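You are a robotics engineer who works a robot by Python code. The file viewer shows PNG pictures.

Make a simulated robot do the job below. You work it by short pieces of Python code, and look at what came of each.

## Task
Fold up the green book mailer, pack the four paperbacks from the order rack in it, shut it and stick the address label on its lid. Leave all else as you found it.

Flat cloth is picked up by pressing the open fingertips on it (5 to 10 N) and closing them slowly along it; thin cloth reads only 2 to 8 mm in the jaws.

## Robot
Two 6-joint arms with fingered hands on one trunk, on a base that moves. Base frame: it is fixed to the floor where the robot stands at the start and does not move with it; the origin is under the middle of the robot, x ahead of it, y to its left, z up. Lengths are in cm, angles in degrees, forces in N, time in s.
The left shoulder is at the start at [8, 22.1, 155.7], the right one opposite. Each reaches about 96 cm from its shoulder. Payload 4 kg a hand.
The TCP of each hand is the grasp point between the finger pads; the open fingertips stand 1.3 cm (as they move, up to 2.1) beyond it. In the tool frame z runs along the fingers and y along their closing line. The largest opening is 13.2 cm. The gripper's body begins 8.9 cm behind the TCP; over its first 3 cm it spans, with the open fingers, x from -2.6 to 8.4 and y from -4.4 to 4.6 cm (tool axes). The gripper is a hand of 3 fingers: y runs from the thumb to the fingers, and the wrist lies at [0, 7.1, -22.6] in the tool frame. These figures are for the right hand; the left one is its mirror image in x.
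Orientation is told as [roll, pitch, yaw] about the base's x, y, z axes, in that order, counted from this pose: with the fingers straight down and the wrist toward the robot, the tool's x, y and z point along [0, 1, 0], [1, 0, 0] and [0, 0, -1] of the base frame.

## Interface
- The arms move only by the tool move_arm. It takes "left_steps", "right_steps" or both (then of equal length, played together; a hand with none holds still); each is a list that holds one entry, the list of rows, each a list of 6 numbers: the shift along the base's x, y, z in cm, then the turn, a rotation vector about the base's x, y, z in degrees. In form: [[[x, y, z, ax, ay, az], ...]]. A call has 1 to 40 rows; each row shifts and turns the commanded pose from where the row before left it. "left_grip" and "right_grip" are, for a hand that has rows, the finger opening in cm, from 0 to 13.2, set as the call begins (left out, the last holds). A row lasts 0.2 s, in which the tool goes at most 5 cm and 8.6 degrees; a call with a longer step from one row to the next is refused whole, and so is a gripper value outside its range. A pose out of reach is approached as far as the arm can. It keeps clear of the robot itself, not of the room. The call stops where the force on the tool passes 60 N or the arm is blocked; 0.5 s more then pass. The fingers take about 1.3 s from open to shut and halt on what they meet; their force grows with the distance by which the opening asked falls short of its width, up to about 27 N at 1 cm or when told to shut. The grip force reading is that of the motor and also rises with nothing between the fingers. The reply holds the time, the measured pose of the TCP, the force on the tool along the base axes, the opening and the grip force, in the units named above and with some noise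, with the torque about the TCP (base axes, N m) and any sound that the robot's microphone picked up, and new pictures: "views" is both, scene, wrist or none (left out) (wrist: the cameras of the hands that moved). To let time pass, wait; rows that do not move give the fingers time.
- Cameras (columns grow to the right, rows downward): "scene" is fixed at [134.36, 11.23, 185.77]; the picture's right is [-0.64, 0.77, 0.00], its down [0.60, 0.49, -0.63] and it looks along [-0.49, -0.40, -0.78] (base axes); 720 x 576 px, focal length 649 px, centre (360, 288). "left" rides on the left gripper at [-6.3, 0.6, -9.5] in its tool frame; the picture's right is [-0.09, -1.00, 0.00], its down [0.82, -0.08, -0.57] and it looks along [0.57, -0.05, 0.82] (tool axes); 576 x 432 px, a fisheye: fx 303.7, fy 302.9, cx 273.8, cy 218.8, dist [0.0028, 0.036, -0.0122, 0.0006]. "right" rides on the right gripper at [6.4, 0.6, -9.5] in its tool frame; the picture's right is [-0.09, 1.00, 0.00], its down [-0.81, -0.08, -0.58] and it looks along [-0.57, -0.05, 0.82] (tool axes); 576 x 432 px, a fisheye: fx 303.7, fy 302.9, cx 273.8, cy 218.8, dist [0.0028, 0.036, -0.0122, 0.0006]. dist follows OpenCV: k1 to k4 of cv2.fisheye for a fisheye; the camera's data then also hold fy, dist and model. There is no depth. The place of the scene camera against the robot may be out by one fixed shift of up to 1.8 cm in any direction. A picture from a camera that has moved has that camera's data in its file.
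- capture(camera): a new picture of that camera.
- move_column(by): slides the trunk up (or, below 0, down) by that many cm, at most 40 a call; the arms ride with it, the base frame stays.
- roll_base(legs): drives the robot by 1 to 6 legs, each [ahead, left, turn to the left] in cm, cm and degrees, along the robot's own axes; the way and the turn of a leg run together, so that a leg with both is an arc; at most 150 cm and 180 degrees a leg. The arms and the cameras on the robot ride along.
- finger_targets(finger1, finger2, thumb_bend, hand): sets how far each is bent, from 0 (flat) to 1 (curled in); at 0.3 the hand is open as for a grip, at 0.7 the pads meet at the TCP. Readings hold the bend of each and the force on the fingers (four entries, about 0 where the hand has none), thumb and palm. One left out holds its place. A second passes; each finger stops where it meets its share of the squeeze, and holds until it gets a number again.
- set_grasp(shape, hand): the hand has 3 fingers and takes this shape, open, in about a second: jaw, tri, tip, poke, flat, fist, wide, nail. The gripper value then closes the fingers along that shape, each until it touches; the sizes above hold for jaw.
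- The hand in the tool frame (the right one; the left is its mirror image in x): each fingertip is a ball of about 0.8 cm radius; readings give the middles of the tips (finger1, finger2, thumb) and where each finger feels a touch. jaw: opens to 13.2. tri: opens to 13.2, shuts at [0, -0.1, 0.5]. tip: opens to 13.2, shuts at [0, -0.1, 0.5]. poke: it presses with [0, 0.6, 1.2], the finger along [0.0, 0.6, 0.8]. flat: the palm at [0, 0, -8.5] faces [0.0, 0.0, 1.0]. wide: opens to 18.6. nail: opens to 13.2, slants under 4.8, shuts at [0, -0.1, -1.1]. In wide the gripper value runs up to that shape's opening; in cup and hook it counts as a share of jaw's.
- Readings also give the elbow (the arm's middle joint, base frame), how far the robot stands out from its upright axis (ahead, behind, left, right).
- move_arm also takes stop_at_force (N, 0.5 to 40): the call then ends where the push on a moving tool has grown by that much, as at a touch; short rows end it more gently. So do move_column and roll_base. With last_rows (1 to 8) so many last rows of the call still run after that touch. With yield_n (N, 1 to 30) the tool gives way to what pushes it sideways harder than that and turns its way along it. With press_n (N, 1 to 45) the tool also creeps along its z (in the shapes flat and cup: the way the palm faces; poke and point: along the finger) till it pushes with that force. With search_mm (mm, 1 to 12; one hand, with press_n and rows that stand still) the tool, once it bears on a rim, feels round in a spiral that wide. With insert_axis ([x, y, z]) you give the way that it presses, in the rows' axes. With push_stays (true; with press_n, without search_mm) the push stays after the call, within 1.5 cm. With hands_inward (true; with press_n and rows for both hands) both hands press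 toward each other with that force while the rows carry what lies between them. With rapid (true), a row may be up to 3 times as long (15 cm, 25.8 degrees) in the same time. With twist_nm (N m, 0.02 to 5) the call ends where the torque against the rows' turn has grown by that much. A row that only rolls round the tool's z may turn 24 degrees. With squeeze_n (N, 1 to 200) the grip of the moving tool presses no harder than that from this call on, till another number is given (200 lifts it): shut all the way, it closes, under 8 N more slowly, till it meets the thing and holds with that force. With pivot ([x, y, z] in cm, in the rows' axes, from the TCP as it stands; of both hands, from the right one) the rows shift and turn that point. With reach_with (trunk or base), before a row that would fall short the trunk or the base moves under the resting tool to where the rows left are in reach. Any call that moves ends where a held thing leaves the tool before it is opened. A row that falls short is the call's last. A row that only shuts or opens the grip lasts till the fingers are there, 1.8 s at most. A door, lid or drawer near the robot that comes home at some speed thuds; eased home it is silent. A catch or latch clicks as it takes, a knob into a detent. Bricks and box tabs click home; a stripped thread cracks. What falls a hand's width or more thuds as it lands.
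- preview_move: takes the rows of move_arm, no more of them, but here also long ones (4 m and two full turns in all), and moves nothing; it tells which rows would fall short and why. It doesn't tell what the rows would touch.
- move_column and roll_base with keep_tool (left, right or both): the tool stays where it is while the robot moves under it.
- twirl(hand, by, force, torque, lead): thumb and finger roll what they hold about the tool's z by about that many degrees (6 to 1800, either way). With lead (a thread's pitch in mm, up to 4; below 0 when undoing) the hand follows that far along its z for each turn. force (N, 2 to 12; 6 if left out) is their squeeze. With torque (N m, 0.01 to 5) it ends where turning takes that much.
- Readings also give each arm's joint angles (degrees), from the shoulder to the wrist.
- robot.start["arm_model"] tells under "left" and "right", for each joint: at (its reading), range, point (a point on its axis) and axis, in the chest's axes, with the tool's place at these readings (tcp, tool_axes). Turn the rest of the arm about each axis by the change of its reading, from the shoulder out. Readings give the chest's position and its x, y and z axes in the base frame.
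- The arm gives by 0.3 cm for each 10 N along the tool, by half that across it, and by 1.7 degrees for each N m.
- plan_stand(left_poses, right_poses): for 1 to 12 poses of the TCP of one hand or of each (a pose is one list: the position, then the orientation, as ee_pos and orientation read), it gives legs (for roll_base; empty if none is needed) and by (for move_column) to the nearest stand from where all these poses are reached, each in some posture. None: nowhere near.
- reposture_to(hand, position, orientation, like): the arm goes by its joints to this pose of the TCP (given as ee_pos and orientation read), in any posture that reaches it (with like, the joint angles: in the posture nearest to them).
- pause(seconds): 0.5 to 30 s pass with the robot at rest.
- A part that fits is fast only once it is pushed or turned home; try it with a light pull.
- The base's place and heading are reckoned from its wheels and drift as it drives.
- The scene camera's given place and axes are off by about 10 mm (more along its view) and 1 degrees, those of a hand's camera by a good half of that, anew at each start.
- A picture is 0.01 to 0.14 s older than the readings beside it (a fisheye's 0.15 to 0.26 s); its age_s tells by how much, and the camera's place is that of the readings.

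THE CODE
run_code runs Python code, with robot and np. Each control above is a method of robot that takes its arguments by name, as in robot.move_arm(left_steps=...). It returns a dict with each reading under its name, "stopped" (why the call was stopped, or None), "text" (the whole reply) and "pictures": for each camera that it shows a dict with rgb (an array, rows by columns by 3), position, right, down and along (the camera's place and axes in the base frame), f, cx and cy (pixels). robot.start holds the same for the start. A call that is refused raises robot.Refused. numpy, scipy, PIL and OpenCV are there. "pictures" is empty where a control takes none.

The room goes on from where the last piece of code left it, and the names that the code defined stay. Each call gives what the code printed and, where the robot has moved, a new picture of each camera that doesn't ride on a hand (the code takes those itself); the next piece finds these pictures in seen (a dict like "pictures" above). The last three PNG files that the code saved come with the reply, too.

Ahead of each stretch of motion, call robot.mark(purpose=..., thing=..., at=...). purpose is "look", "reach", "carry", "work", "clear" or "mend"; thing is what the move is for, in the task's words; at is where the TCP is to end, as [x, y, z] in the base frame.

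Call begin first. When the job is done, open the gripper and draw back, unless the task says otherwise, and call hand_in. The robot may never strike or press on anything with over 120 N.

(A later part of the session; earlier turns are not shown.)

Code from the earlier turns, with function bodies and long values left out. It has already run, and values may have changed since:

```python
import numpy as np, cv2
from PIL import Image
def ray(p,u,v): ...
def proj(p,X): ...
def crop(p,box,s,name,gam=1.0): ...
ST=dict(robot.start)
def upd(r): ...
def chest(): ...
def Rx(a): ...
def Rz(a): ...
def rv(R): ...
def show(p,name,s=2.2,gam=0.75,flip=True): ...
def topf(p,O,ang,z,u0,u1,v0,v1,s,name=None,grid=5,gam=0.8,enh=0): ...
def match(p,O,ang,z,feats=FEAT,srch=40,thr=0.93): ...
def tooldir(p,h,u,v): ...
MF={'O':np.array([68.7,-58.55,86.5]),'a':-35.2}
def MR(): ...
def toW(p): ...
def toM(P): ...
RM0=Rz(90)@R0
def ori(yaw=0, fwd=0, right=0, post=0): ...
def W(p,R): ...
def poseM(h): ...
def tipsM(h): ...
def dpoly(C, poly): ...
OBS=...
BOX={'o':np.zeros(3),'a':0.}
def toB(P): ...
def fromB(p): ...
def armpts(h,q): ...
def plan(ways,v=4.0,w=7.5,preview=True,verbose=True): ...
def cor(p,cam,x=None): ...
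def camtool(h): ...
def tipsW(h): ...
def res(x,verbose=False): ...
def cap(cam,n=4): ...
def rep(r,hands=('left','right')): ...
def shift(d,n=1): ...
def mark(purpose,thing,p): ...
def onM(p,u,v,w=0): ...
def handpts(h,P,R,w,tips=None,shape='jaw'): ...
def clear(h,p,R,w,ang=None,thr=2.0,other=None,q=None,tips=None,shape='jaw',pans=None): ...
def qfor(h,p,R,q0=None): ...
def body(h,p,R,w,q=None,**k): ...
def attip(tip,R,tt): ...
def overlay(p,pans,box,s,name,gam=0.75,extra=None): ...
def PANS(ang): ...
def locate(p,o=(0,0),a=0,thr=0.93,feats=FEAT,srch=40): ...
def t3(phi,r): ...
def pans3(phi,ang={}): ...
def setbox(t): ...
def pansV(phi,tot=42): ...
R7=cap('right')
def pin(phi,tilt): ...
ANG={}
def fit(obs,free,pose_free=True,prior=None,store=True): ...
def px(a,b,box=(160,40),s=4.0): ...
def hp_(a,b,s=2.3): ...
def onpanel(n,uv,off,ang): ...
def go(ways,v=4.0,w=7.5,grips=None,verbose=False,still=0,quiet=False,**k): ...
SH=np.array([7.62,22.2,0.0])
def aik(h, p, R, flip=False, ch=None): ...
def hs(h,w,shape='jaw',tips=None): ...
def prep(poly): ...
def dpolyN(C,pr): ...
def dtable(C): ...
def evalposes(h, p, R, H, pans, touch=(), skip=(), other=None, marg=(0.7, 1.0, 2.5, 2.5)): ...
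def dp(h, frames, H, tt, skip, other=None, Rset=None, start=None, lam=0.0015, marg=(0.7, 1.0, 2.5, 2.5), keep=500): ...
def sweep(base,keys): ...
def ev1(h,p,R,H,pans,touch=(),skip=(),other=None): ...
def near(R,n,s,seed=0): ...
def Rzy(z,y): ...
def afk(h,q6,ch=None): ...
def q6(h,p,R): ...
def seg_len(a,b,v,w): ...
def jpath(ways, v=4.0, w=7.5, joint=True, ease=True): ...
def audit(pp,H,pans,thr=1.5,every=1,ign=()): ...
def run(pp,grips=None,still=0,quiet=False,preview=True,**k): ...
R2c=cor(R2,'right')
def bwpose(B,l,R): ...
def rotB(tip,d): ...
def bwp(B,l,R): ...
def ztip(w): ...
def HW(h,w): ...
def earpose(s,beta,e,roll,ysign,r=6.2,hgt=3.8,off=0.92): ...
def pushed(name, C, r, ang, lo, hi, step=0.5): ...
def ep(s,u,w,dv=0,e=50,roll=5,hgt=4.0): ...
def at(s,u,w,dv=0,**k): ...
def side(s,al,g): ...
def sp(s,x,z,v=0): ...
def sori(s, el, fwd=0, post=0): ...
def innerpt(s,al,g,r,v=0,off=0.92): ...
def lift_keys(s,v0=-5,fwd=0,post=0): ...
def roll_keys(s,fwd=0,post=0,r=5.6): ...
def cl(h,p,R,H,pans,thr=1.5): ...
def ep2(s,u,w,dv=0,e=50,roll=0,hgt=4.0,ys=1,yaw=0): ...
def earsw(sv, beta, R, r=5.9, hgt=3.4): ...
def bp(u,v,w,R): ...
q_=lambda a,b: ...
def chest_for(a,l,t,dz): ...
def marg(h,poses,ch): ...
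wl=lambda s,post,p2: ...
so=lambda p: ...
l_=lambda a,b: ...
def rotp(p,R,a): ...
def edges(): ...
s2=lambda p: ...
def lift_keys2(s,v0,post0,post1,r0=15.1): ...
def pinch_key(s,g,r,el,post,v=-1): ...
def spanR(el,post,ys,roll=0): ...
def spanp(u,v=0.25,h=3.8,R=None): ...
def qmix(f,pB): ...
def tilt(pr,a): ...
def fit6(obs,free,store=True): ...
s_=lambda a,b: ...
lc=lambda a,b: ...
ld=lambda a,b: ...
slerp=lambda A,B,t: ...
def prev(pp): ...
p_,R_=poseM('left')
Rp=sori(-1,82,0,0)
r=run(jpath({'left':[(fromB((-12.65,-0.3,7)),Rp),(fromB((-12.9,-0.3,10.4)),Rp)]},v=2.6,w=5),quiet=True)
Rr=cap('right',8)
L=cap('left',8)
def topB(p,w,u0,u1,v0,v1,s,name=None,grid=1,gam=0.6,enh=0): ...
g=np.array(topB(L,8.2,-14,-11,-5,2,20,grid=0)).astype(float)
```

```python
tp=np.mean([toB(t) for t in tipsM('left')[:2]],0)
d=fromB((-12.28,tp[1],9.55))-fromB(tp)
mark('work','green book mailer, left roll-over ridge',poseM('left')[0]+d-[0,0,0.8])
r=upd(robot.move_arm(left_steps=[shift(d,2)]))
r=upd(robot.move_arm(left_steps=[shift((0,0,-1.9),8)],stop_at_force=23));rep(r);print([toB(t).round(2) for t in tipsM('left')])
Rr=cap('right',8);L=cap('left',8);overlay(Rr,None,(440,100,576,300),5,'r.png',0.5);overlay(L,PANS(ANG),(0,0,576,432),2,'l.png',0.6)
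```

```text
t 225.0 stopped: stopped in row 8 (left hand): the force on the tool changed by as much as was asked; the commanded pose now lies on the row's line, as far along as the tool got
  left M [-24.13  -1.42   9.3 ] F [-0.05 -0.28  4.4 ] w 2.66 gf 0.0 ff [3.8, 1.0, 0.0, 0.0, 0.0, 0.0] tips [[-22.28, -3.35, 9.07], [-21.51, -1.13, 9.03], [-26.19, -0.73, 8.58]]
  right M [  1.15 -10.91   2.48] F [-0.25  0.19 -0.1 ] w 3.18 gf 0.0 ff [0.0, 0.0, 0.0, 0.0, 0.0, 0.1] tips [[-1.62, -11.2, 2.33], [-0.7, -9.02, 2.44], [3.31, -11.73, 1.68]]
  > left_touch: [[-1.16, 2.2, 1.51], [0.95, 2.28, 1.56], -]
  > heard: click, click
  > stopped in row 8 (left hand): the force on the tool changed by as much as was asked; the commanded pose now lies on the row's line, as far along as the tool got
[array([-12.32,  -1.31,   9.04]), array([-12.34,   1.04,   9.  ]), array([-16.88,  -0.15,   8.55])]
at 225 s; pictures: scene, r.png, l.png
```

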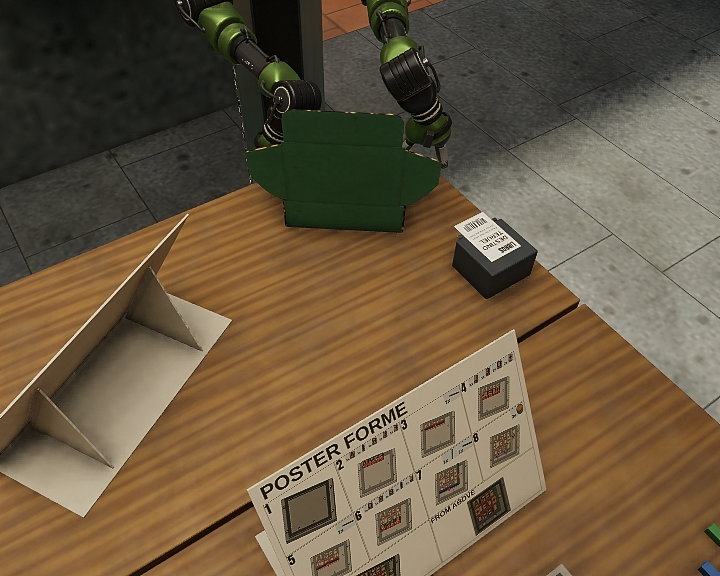

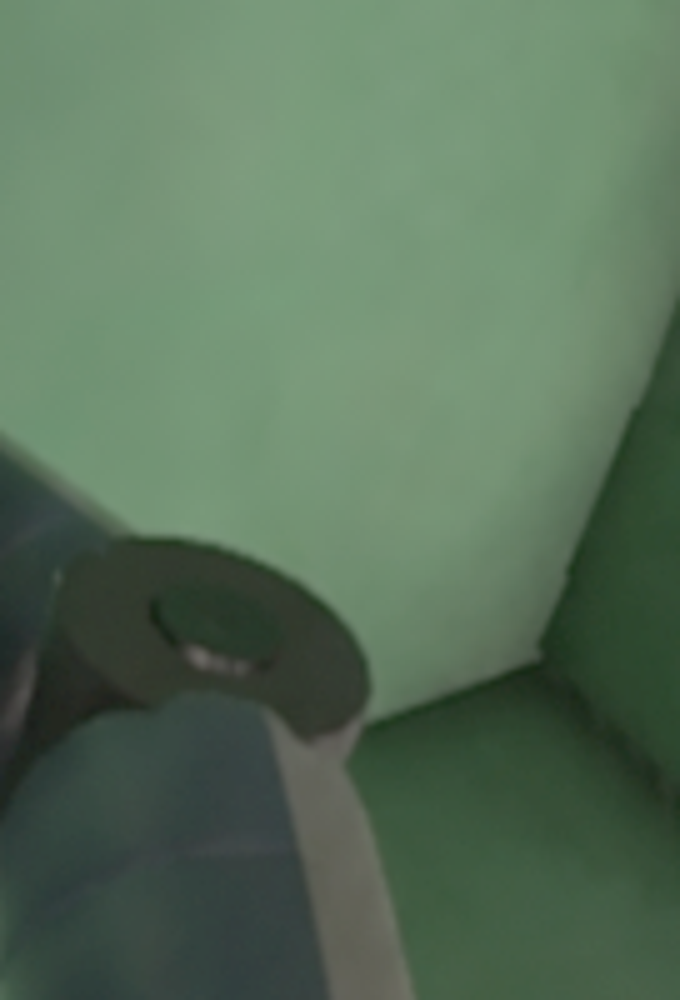

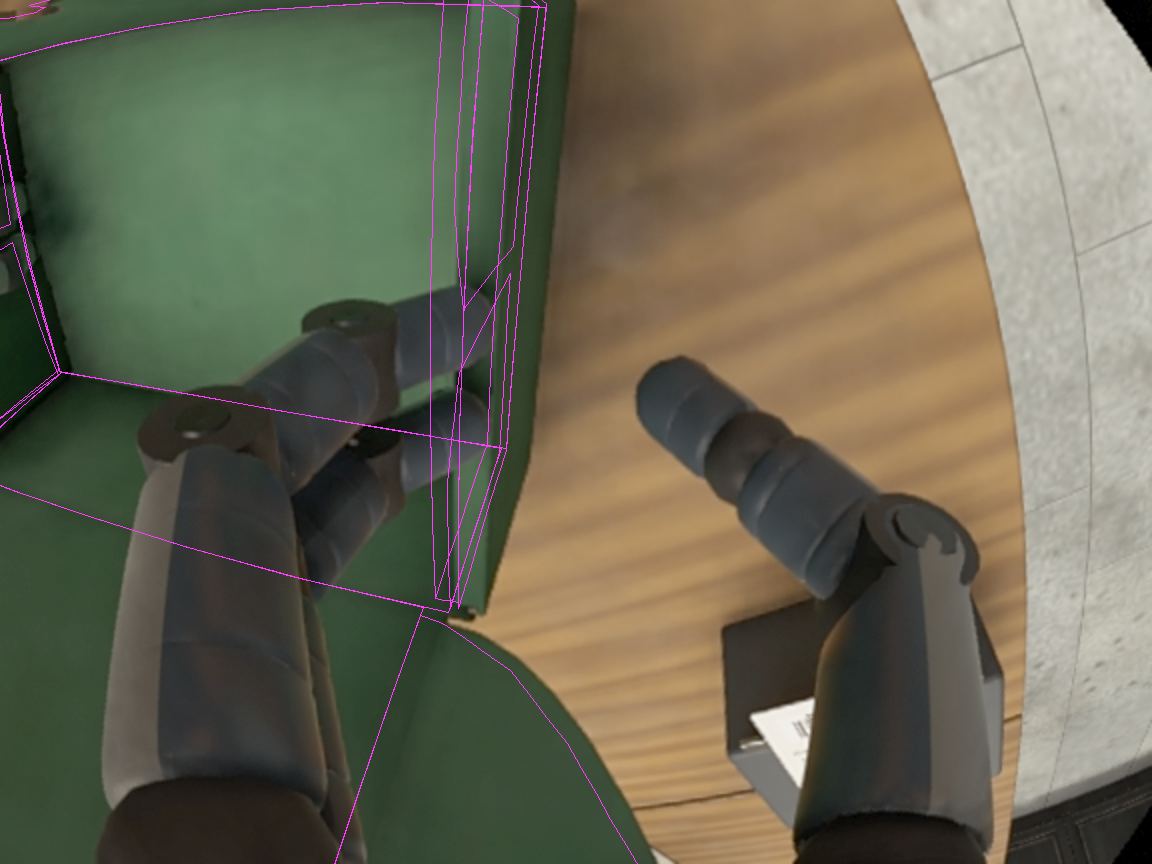

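```python
for k in ['R2c','R3','R4c','R5','R6','R7','R8','L1_','L2_','Lw']:
    p=globals()[k];X=np.array([155,-88,92.]);print(k,np.round(p['position'],1),proj(p,X).round(),round(float(np.linalg.norm(X-p['position']))))
im=Image.fromarray((255*(R2c['rgb']/255.)**0.8).astype(np.uint8)).crop((70,125,200,235)).resize((1300,1100),Image.BICUBIC).rotate(180);im.save('a.png')
c=proj(R7,[155,-88,92.]).round().astype(int);crop(R7,(c[0]-60,max(0,c[1]-55),c[0]+60,min(432,c[1]+45)),9,'b.png',0.8);print(c)
```

```text
R2c [ 89.9 -97.7 119.4] [122. 175.] 71
R3 [ 89.1 -97.3 119.4] [123. 176.] 72
R4c [ 54.9 -75.   99.1] [433. 406.] 101
R5 [ 56.3 -70.7  97.3] [426. 419.] 100
R6 [ 54.8 -80.1  92.3] [357. 434.] 101
R7 [ 56.7 -76.4 105.5] [307. 415.] 100
R8 [ 55.4 -75.  100.4] [292. 488.] 101
L1_ [ 39.7 -53.3  97.7] [ 50. 240.] 121
L2_ [ 32.6 -47.2 100.6] [ 70. 161.] 129
Lw [ 45.9 -55.3 105.8] [ -8. 313.] 115
[307 415]
at 225 s; pictures: a.png, b.png
```

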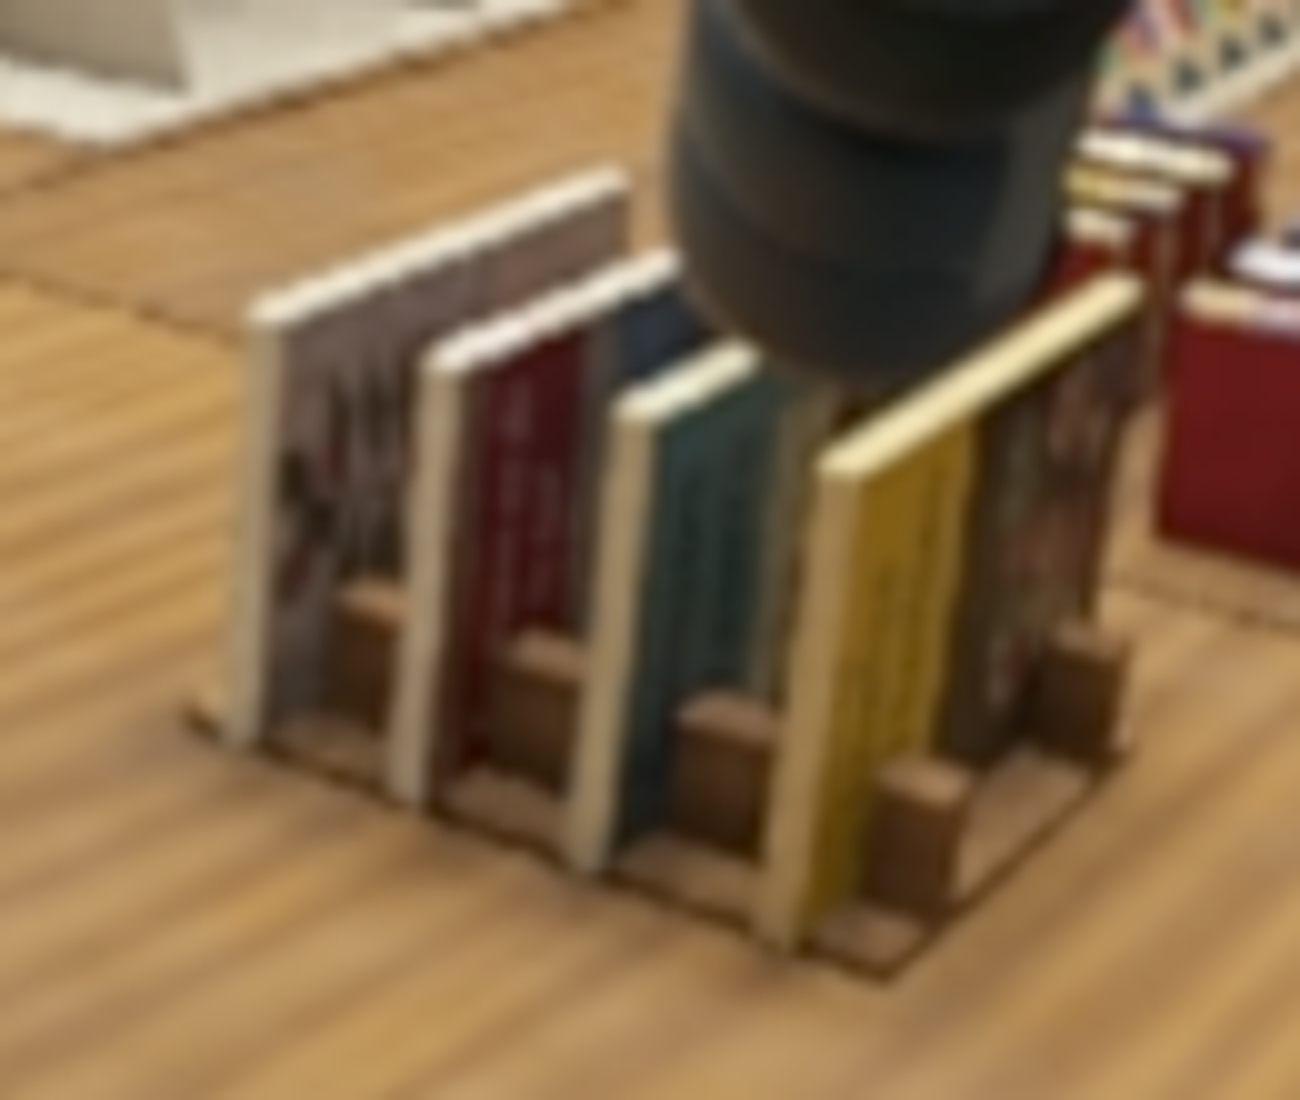

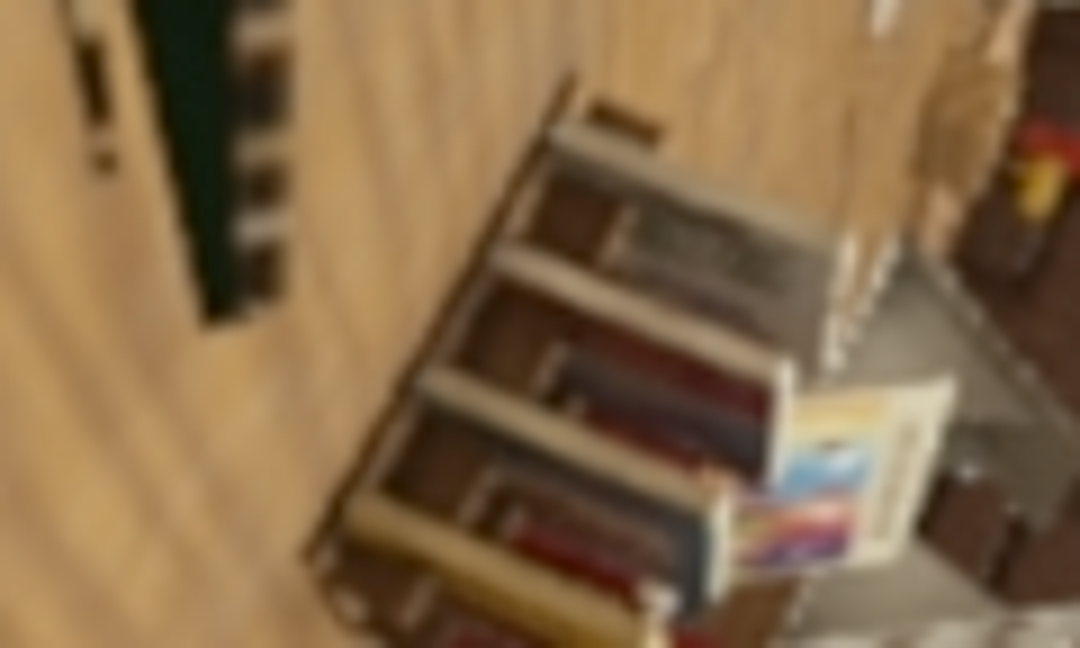

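```python
TO=np.array([-27.4,-29.8,0]);TA=18.0
toT=lambda m:Rz(-TA)@(np.asarray(m,float)-TO);fromT=lambda t:TO+Rz(TA)@np.asarray(t,float)
c_=lambda a,b:(200-a/10-0.5,235-b/10-0.5)
print('rack',[toT(onM(R2c,*c_(a,b),0)).round(1) for a,b in [(185,716),(885,982),(1130,757)]])
def vert(p,base,uv):
    o,d=ray(p,*uv);o=toM(o);d=MR().T@d;t=((base-o)[:2]@d[:2])/(d[:2]@d[:2]);return o+t*d
for n,b,t,f in [('grey',(240,745),(265,318),(612,175)),('red',(405,803),(443,364),None),('teal',(585,872),(635,412),None),('yellow',(778,950),(842,465),(1125,287))]:
    B=onM(R2c,*c_(*b),0.5);T_=vert(R2c,B,c_(*t));s=f'{n} {toT(B).round(1)} top {toT(T_).round(1)}'
    if f: F_=onM(R2c,*c_(*f),T_[2]);s+=f' far {toT(F_).round(1)} len {np.linalg.norm(F_-T_):.1f}'
    print(s)
print('box',toT(BOX['o']),'robot',toT(toM(chest()[0])),ST['robot x, y, heading'],MF['a']+TA+90)
for k,v in OBS.items(): print(k,np.array([toT(x) for x in v]).round(1).tolist())
```

```text
rack [array([121.9,  29.7,   0. ]), array([121.8,  10.1,   0. ]), array([135.7,  10.1,   0. ])]
grey [120.7  27.1   0.5] top [120.7  27.1  11.3] far [136.8  27.2  11.3] len 16.1
red [120.9  22.3   0.5] top [120.9  22.3  11.2]
teal [120.8  17.3   0.5] top [120.9  17.3  11.3]
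yellow [120.6  12.2   0.5] top [120.6  12.3  11.5] far [136.2  12.2  11.5] len 15.6
box [23.6  17.09  0.03] robot [ 10.58 -32.42  69.57] [30.05, -101.19, 54.8] 73.11464522294858
card [[69.3, 16.4, 0.1], [105.1, 37.6, 0.1], [97.3, 50.7, 26.9], [61.5, 29.5, 26.9]]
disp [[15.3, 44.2, 7.5], [15.1, 54.8, 7.5], [3.5, 54.7, 7.5], [3.7, 44.2, 7.5]]
gusset [[66.4, 35.6, 0.0], [75.8, 20.6, 0.0], [70.5, 29.7, 20.0]]
label [[13.4, 40.9, 7.5], [5.7, 40.9, 7.5], [5.7, 52.3, 7.5], [13.3, 52.4, 7.5]]
at 225 s; pictures: none, as the robot has not moved
```

```python
BOX['o'][:2]=fromB((-0.55,0.1,0))[:2]
RT=Rz(TA)
def chest_at(x,y,hd=0,z=155.6):
    c=toW(fromT((x,y,0)));c[2]=z;return c,Rz(MF['a']+TA+90+hd)
def jq(h,p,R,ch):
    q,ok,E,Wr=aik(h,np.array(p)[None],np.array(R)[None],ch=ch);sh=toM(ch[0]+ch[1]@(SH*np.array([1,1 if h=='left' else -1,1])))
    return q[0].round().astype(int).tolist(),round(float(np.linalg.norm(Wr[0]-sh)))
BW_,BL_,BT_=10.8,17.0,1.1
def handover(c,psi,tau,off=3.2,dep=1.2,lo=0.6):
    Rr_=RT@Rz(psi)@Rx(90-tau)@RM0;x,y,z=Rr_.T;c=fromT(c)
    Rl=Rzy(-y,z)
    return (c-(BW_/2-dep)*z+off*x,Rr_),(c-lo*x+0.5*y,Rl)
Rrack=RT@RM0;Rbox=Rz(BOX['a']+180)@RM0
print(RM0)
for st in [(66,-33,0),(72,-33,0),(70,-33,-8)]:
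  for z in (155.6,150.6):
    ch=chest_at(*st,z=z);print(st,z,'rack',jq('right',fromT((125.5,12.2,10)),Rrack,ch),jq('right',fromT((125.5,27.1,10)),Rrack,ch),jq('right',fromT((125.5,27.1,18)),Rrack,ch),'box',jq('left',fromB((0,0,1.3)),Rbox,ch),jq('left',fromB((0,0,12)),Rbox,ch))
ch=chest_at(70,-33,0,153)
for c in [(66,4,14),(74,4,14)]:
  for psi in (45,70,90):
    for tau in (0,20,35):
        a,b=handover(c,psi,tau);print(c,psi,tau,'R',jq('right',*a,ch),'L',jq('left',*b,ch))
```

```text
[[-1.  0.  0.]
 [ 0.  1.  0.]
 [ 0.  0. -1.]]
(66, -33, 0) 155.6 rack ([40, 35, 46, -27, -112, -43], 69) ([32, 54, 16, -21, -105, -31], 79) ([32, 60, 16, -21, -110, -33], 76) box ([34, 12, 67, 40, -70, 98], 64) ([34, 10, 88, 38, -85, 110], 57)
(66, -33, 0) 150.6 rack ([40, 33, 58, -29, -121, -48], 66) ([32, 58, 16, -21, -108, -32], 77) ([32, 63, 16, -22, -113, -35], 74) box ([34, 11, 78, 39, -77, 104], 60) ([34, 11, 96, 38, -91, 115], 54)
(72, -33, 0) 155.6 rack ([35, 27, 60, -25, -119, -41], 66) ([28, 53, 16, -18, -105, -27], 77) ([28, 59, 16, -19, -111, -29], 73) box ([40, 19, 58, 41, -72, 91], 66) ([40, 16, 81, 39, -87, 104], 60)
(72, -33, 0) 150.6 rack ([35, 26, 70, -28, -127, -46], 63) ([28, 57, 16, -18, -109, -28], 74) ([28, 57, 28, -20, -120, -32], 71) box ([40, 17, 70, 40, -79, 98], 63) ([40, 17, 88, 39, -93, 109], 57)
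(70, -33, -8) 155.6 rack ([26, 34, 48, -24, -115, -38], 69) ([19, 54, 16, -18, -106, -27], 80) ([19, 60, 16, -19, -112, -29], 76) box ([49, 14, 65, 41, -75, 91], 64) ([49, 11, 87, 39, -89, 104], 57)
(70, -33, -8) 150.6 rack ([26, 33, 60, -26, -124, -43], 66) ([19, 58, 16, -18, -110, -28], 77) ([19, 63, 16, -19, -115, -30], 75) box ([49, 12, 76, 40, -82, 98], 61) ([49, 12, 94, 39, -96, 109], 55)
(66, 4, 14) 45 0 R ([-49, -36, 110, -8, -24, 10], 47) L ([-21, 0, 109, 43, -120, 85], 48)
(66, 4, 14) 45 20 R ([-48, -34, 124, -2, -60, 4], 41) L ([-12, 4, 98, 62, -125, 84], 53)
(66, 4, 14) 45 35 R ([-48, -26, 128, -1, -88, 3], 38) L ([-7, 8, 86, 74, -128, 83], 58)
(66, 4, 14) 70 0 R ([-7, -30, 107, 51, -61, -82], 49) L ([-20, -4, 114, 42, -105, 103], 46)
(66, 4, 14) 70 20 R ([-18, -29, 121, 24, -74, -55], 42) L ([-8, -4, 107, 62, -107, 96], 49)
(66, 4, 14) 70 35 R ([-27, -23, 127, 10, -92, -41], 39) L ([-1, -3, 98, 76, -110, 91], 53)
(66, 4, 14) 90 0 R ([1, -17, 98, 50, -85, -97], 53) L ([-20, -8, 118, 37, -93, 118], 44)
(66, 4, 14) 90 20 R ([-8, -18, 114, 30, -91, -80], 45) L ([-7, -12, 115, 59, -91, 105], 45)
(66, 4, 14) 90 35 R ([-18, -16, 121, 15, -100, -69], 42) L ([2, -13, 108, 75, -93, 95], 48)
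(74, 4, 14) 45 0 R ([-11, -42, 112, 48, -35, -66], 47) L ([-32, 5, 103, 43, -112, 92], 51)
(74, 4, 14) 45 20 R ([-22, -41, 127, 13, -58, -28], 39) L ([-22, 8, 93, 62, -115, 89], 55)
(74, 4, 14) 45 35 R ([-28, -34, 133, 4, -84, -16], 36) L ([-17, 11, 82, 75, -118, 86], 59)
(74, 4, 14) 70 0 R ([19, -28, 106, 51, -81, -99], 49) L ([-31, 1, 108, 39, -98, 111], 48)
(74, 4, 14) 70 20 R ([6, -30, 122, 29, -85, -77], 42) L ([-20, -1, 104, 61, -96, 101], 50)
(74, 4, 14) 70 35 R ([-7, -27, 129, 13, -95, -61], 38) L ([-13, -1, 97, 76, -98, 94], 53)
(74, 4, 14) 90 0 R ([18, -15, 97, 47, -98, -108], 53) L ([-33, -3, 112, 33, -86, 127], 46)
(74, 4, 14) 90 20 R ([10, -18, 114, 30, -100, -95], 46) L ([-21, -9, 112, 55, -79, 112], 47)
(74, 4, 14) 90 35 R ([-1, -18, 123, 15, -104, -85], 41) L ([-13, -11, 107, 73, -79, 99], 49)
at 225 s; pictures: none, as the robot has not moved
```

```python
import inspect, time
ps=cap('scene');pl=cap('left');pr=cap('right')
show(ps,'s.png',1.8,0.8,False);show(pl,'l.png',2.0,0.75,False);show(pr,'r.png',2.0,0.75,False)
print(robot.start['arm_model']['right'])
```

```text
{'at': [63.26, 10.86, 0.0, 80.93, -37.1, -108.22, -70.0], 'range': [[-107.0, 107.0], [-66.0, 124.0], [0.0, 0.0], [2.0, 147.0], [-164.0, 164.0], [-115.0, 115.0], [-172.0, 172.0]], 'point': [[7.6, -21.93, 10.41], [7.63, -21.94, 0.05], [8.61, -23.84, -10.99], [12.57, -31.61, -36.04], [17.55, -41.49, -39.47], [28.01, -62.25, -38.7], [23.53, -62.25, -44.08]], 'axis': [[0.0024, -0.0009, -1.0], [-0.8931, -0.4499, -0.0017], [0.0, 0.0, 0.0], [-0.8931, -0.4499, -0.0017], [0.4496, -0.8926, 0.0332], [-0.7222, -0.3414, 0.6016], [-0.6399, -0.0006, -0.7685]], 'slides': [False, False, False, False, False, False, False], 'tcp': [21.02, -62.27, -61.29], 'tool_axes': [[0.0001, 1.0, -0.0009], [1.0, -0.0001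, 0.0038], [0.0038, -0.0009, -1.0]]}
at 225 s; pictures: s.png, l.png, r.png
```

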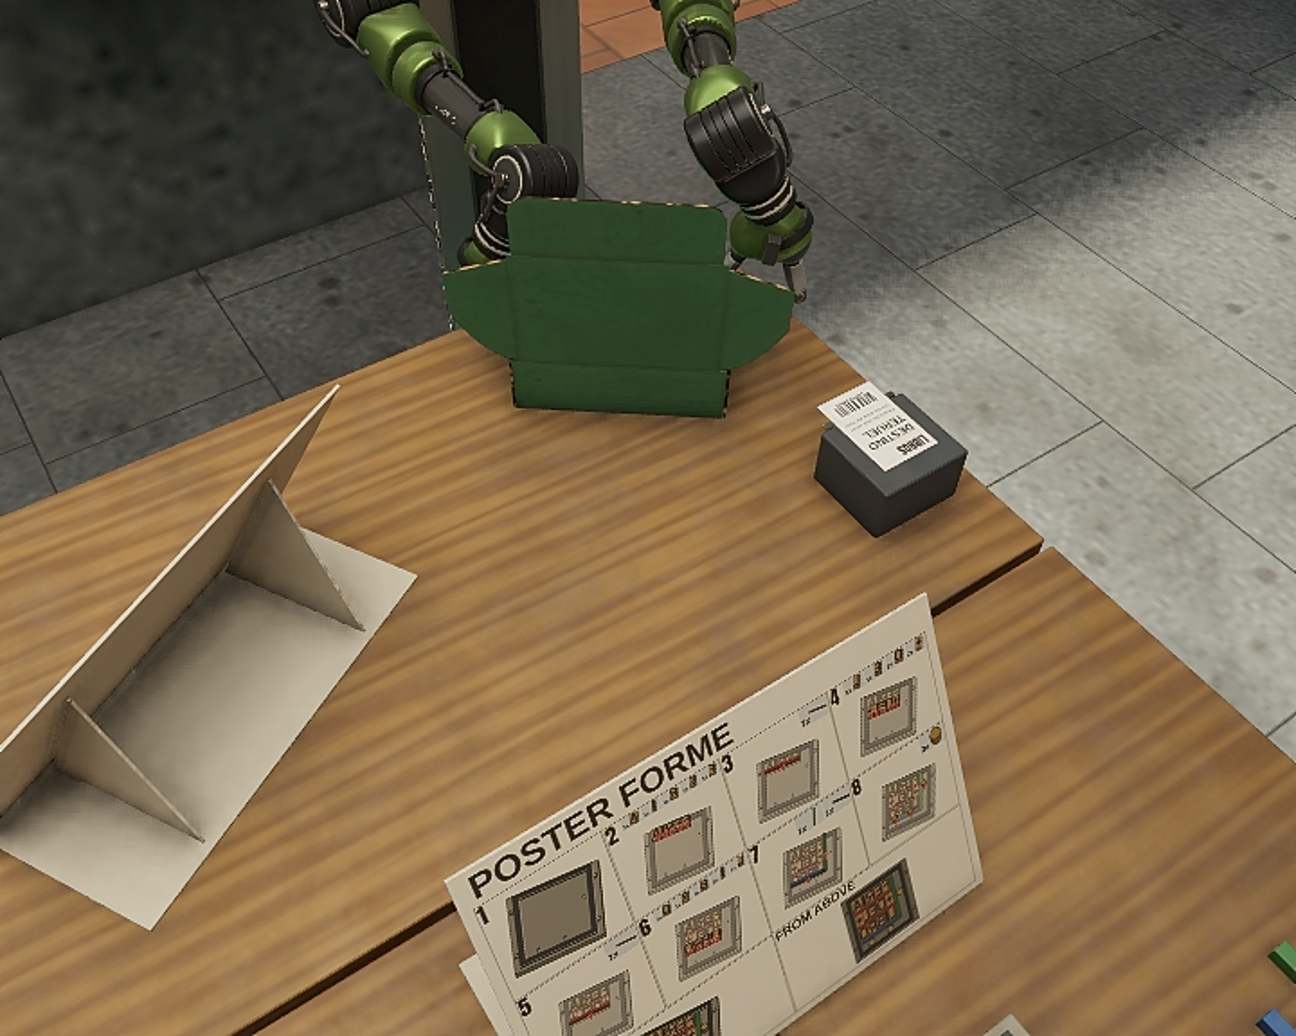

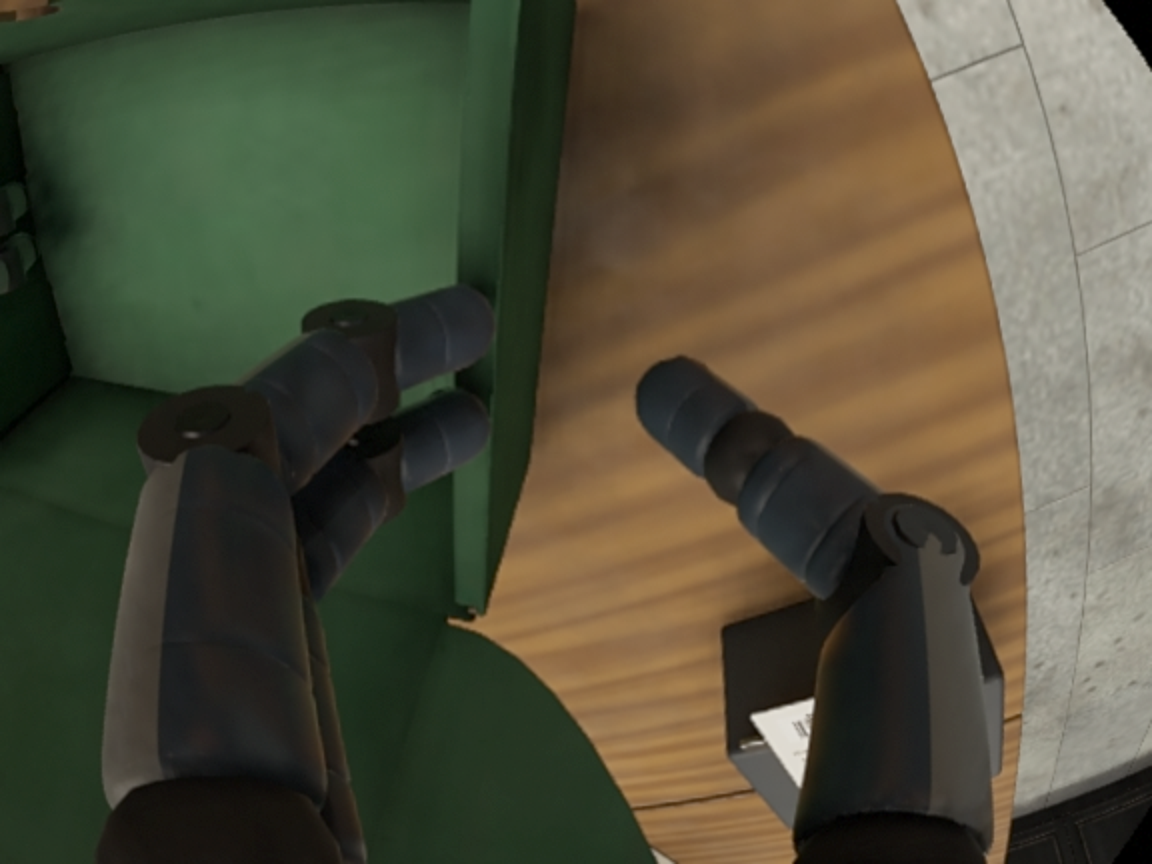

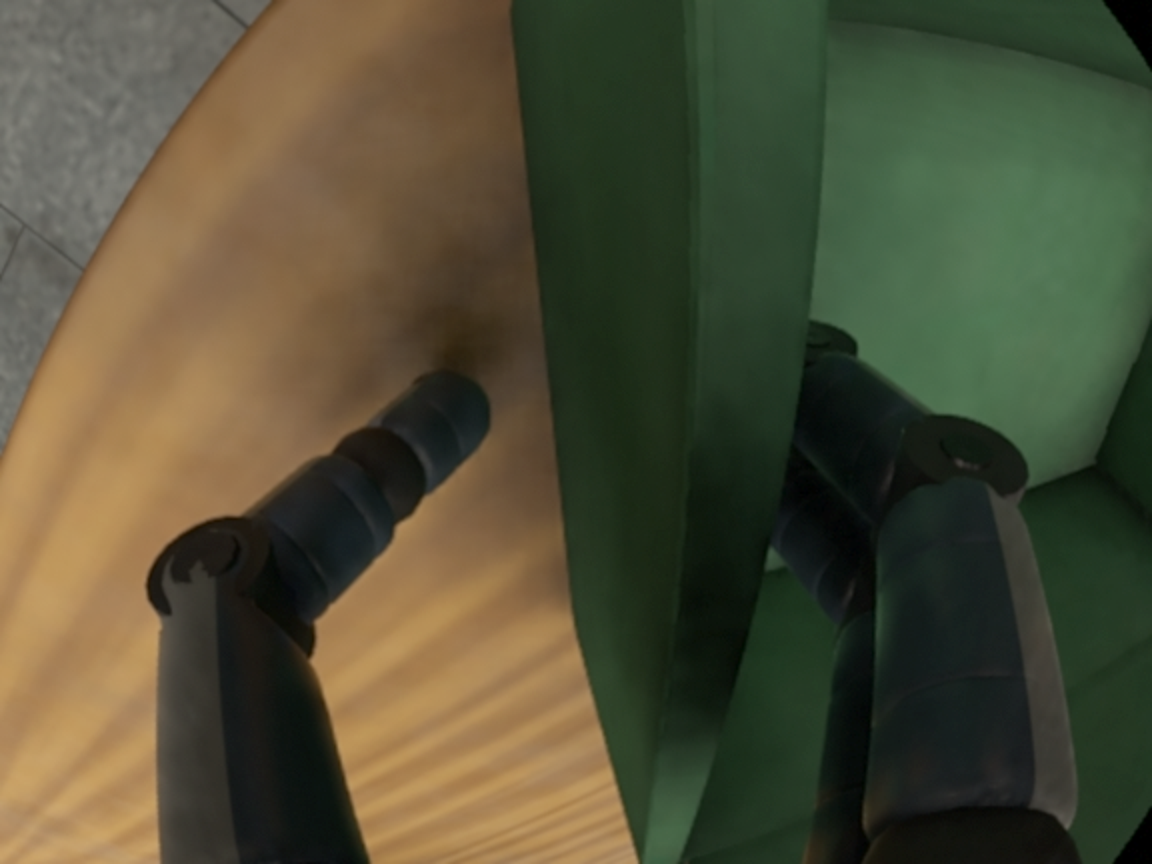

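```python
names=['R0a','L0a','R2','Rr','R3','R4','R5','R2c']
ims=[]
for n in names:
    p_=globals()[n];ims.append(Image.fromarray((255*(p_['rgb']/255.)**0.75).astype(np.uint8)).resize((480,360)))
    print(n,toT(toM(p_['position'])).round(1))
sheet=Image.new('RGB',(480*4,720))
for i,im in enumerate(ims): sheet.paste(im,(480*(i%4),360*(i//4)))
sheet.save('a.png')
```

```text
R0a [-10.2   8.2  17.6]
L0a [ 5.6 88.  17.6]
R2 [ 66.  -11.7  33.2]
Rr [30.6  3.  11.7]
R3 [ 65.8 -11.9  33.2]
R4 [26.8  0.2 13.3]
R5 [26.7  4.  11.1]
R2c [ 66.7 -12.   33.2]
at 225 s; pictures: a.png
```

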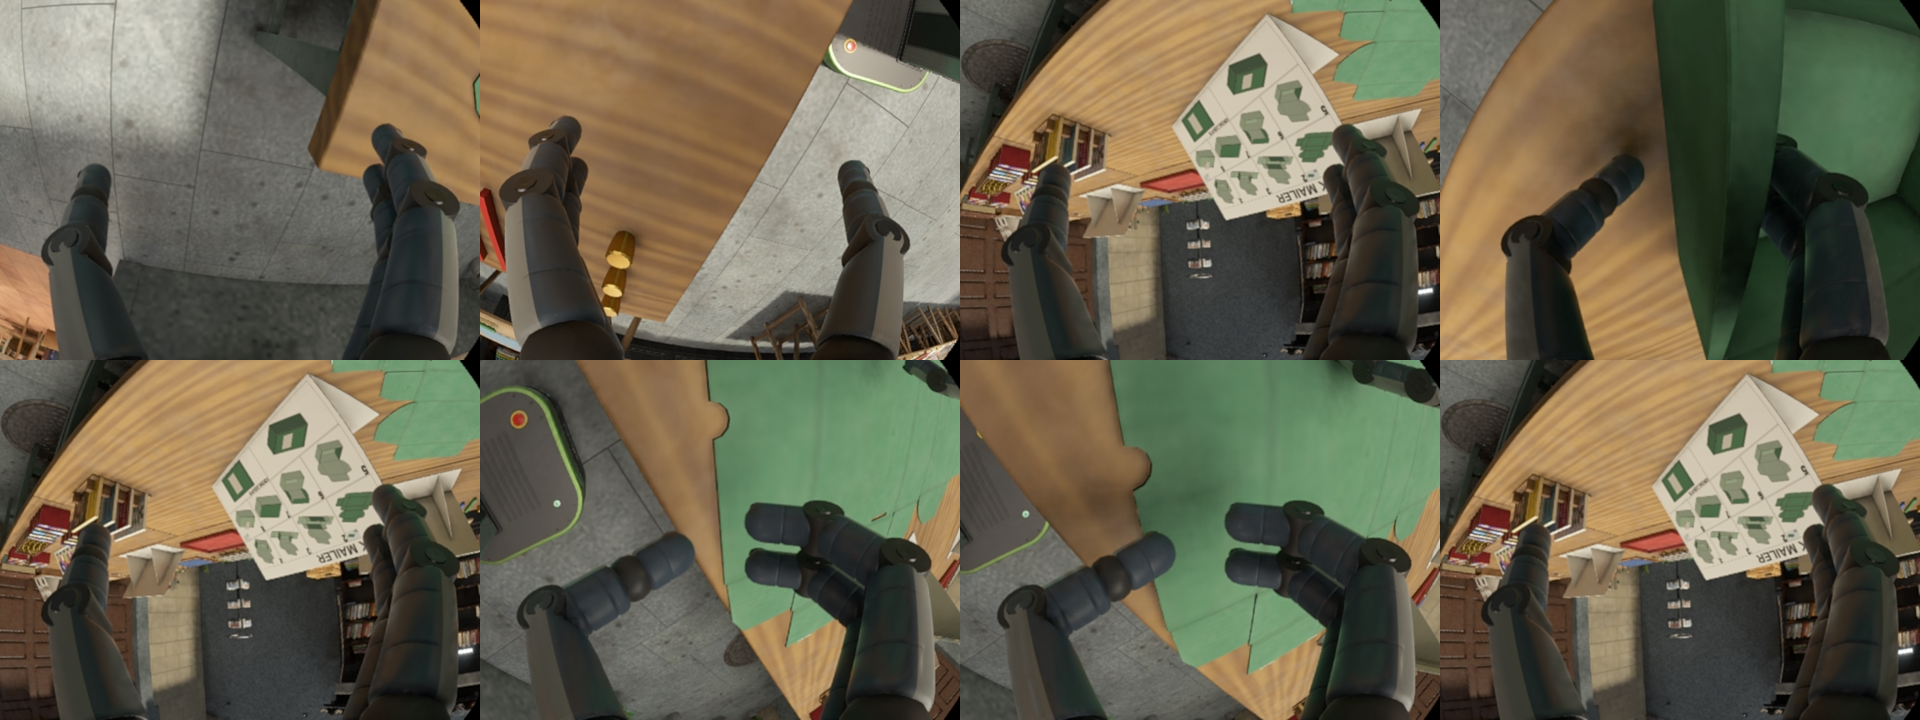

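```python
im=Image.fromarray((255*(R2c['rgb']/255.)**0.7).astype(np.uint8))
im.crop((20,110,200,240)).rotate(180).resize((1440,1040),Image.BICUBIC).save('a.png')
im.crop((245,10,480,270)).rotate(180).resize((1175,1300),Image.BICUBIC).save('b.png')
```

```text
at 225 s; pictures: a.png, b.png
```

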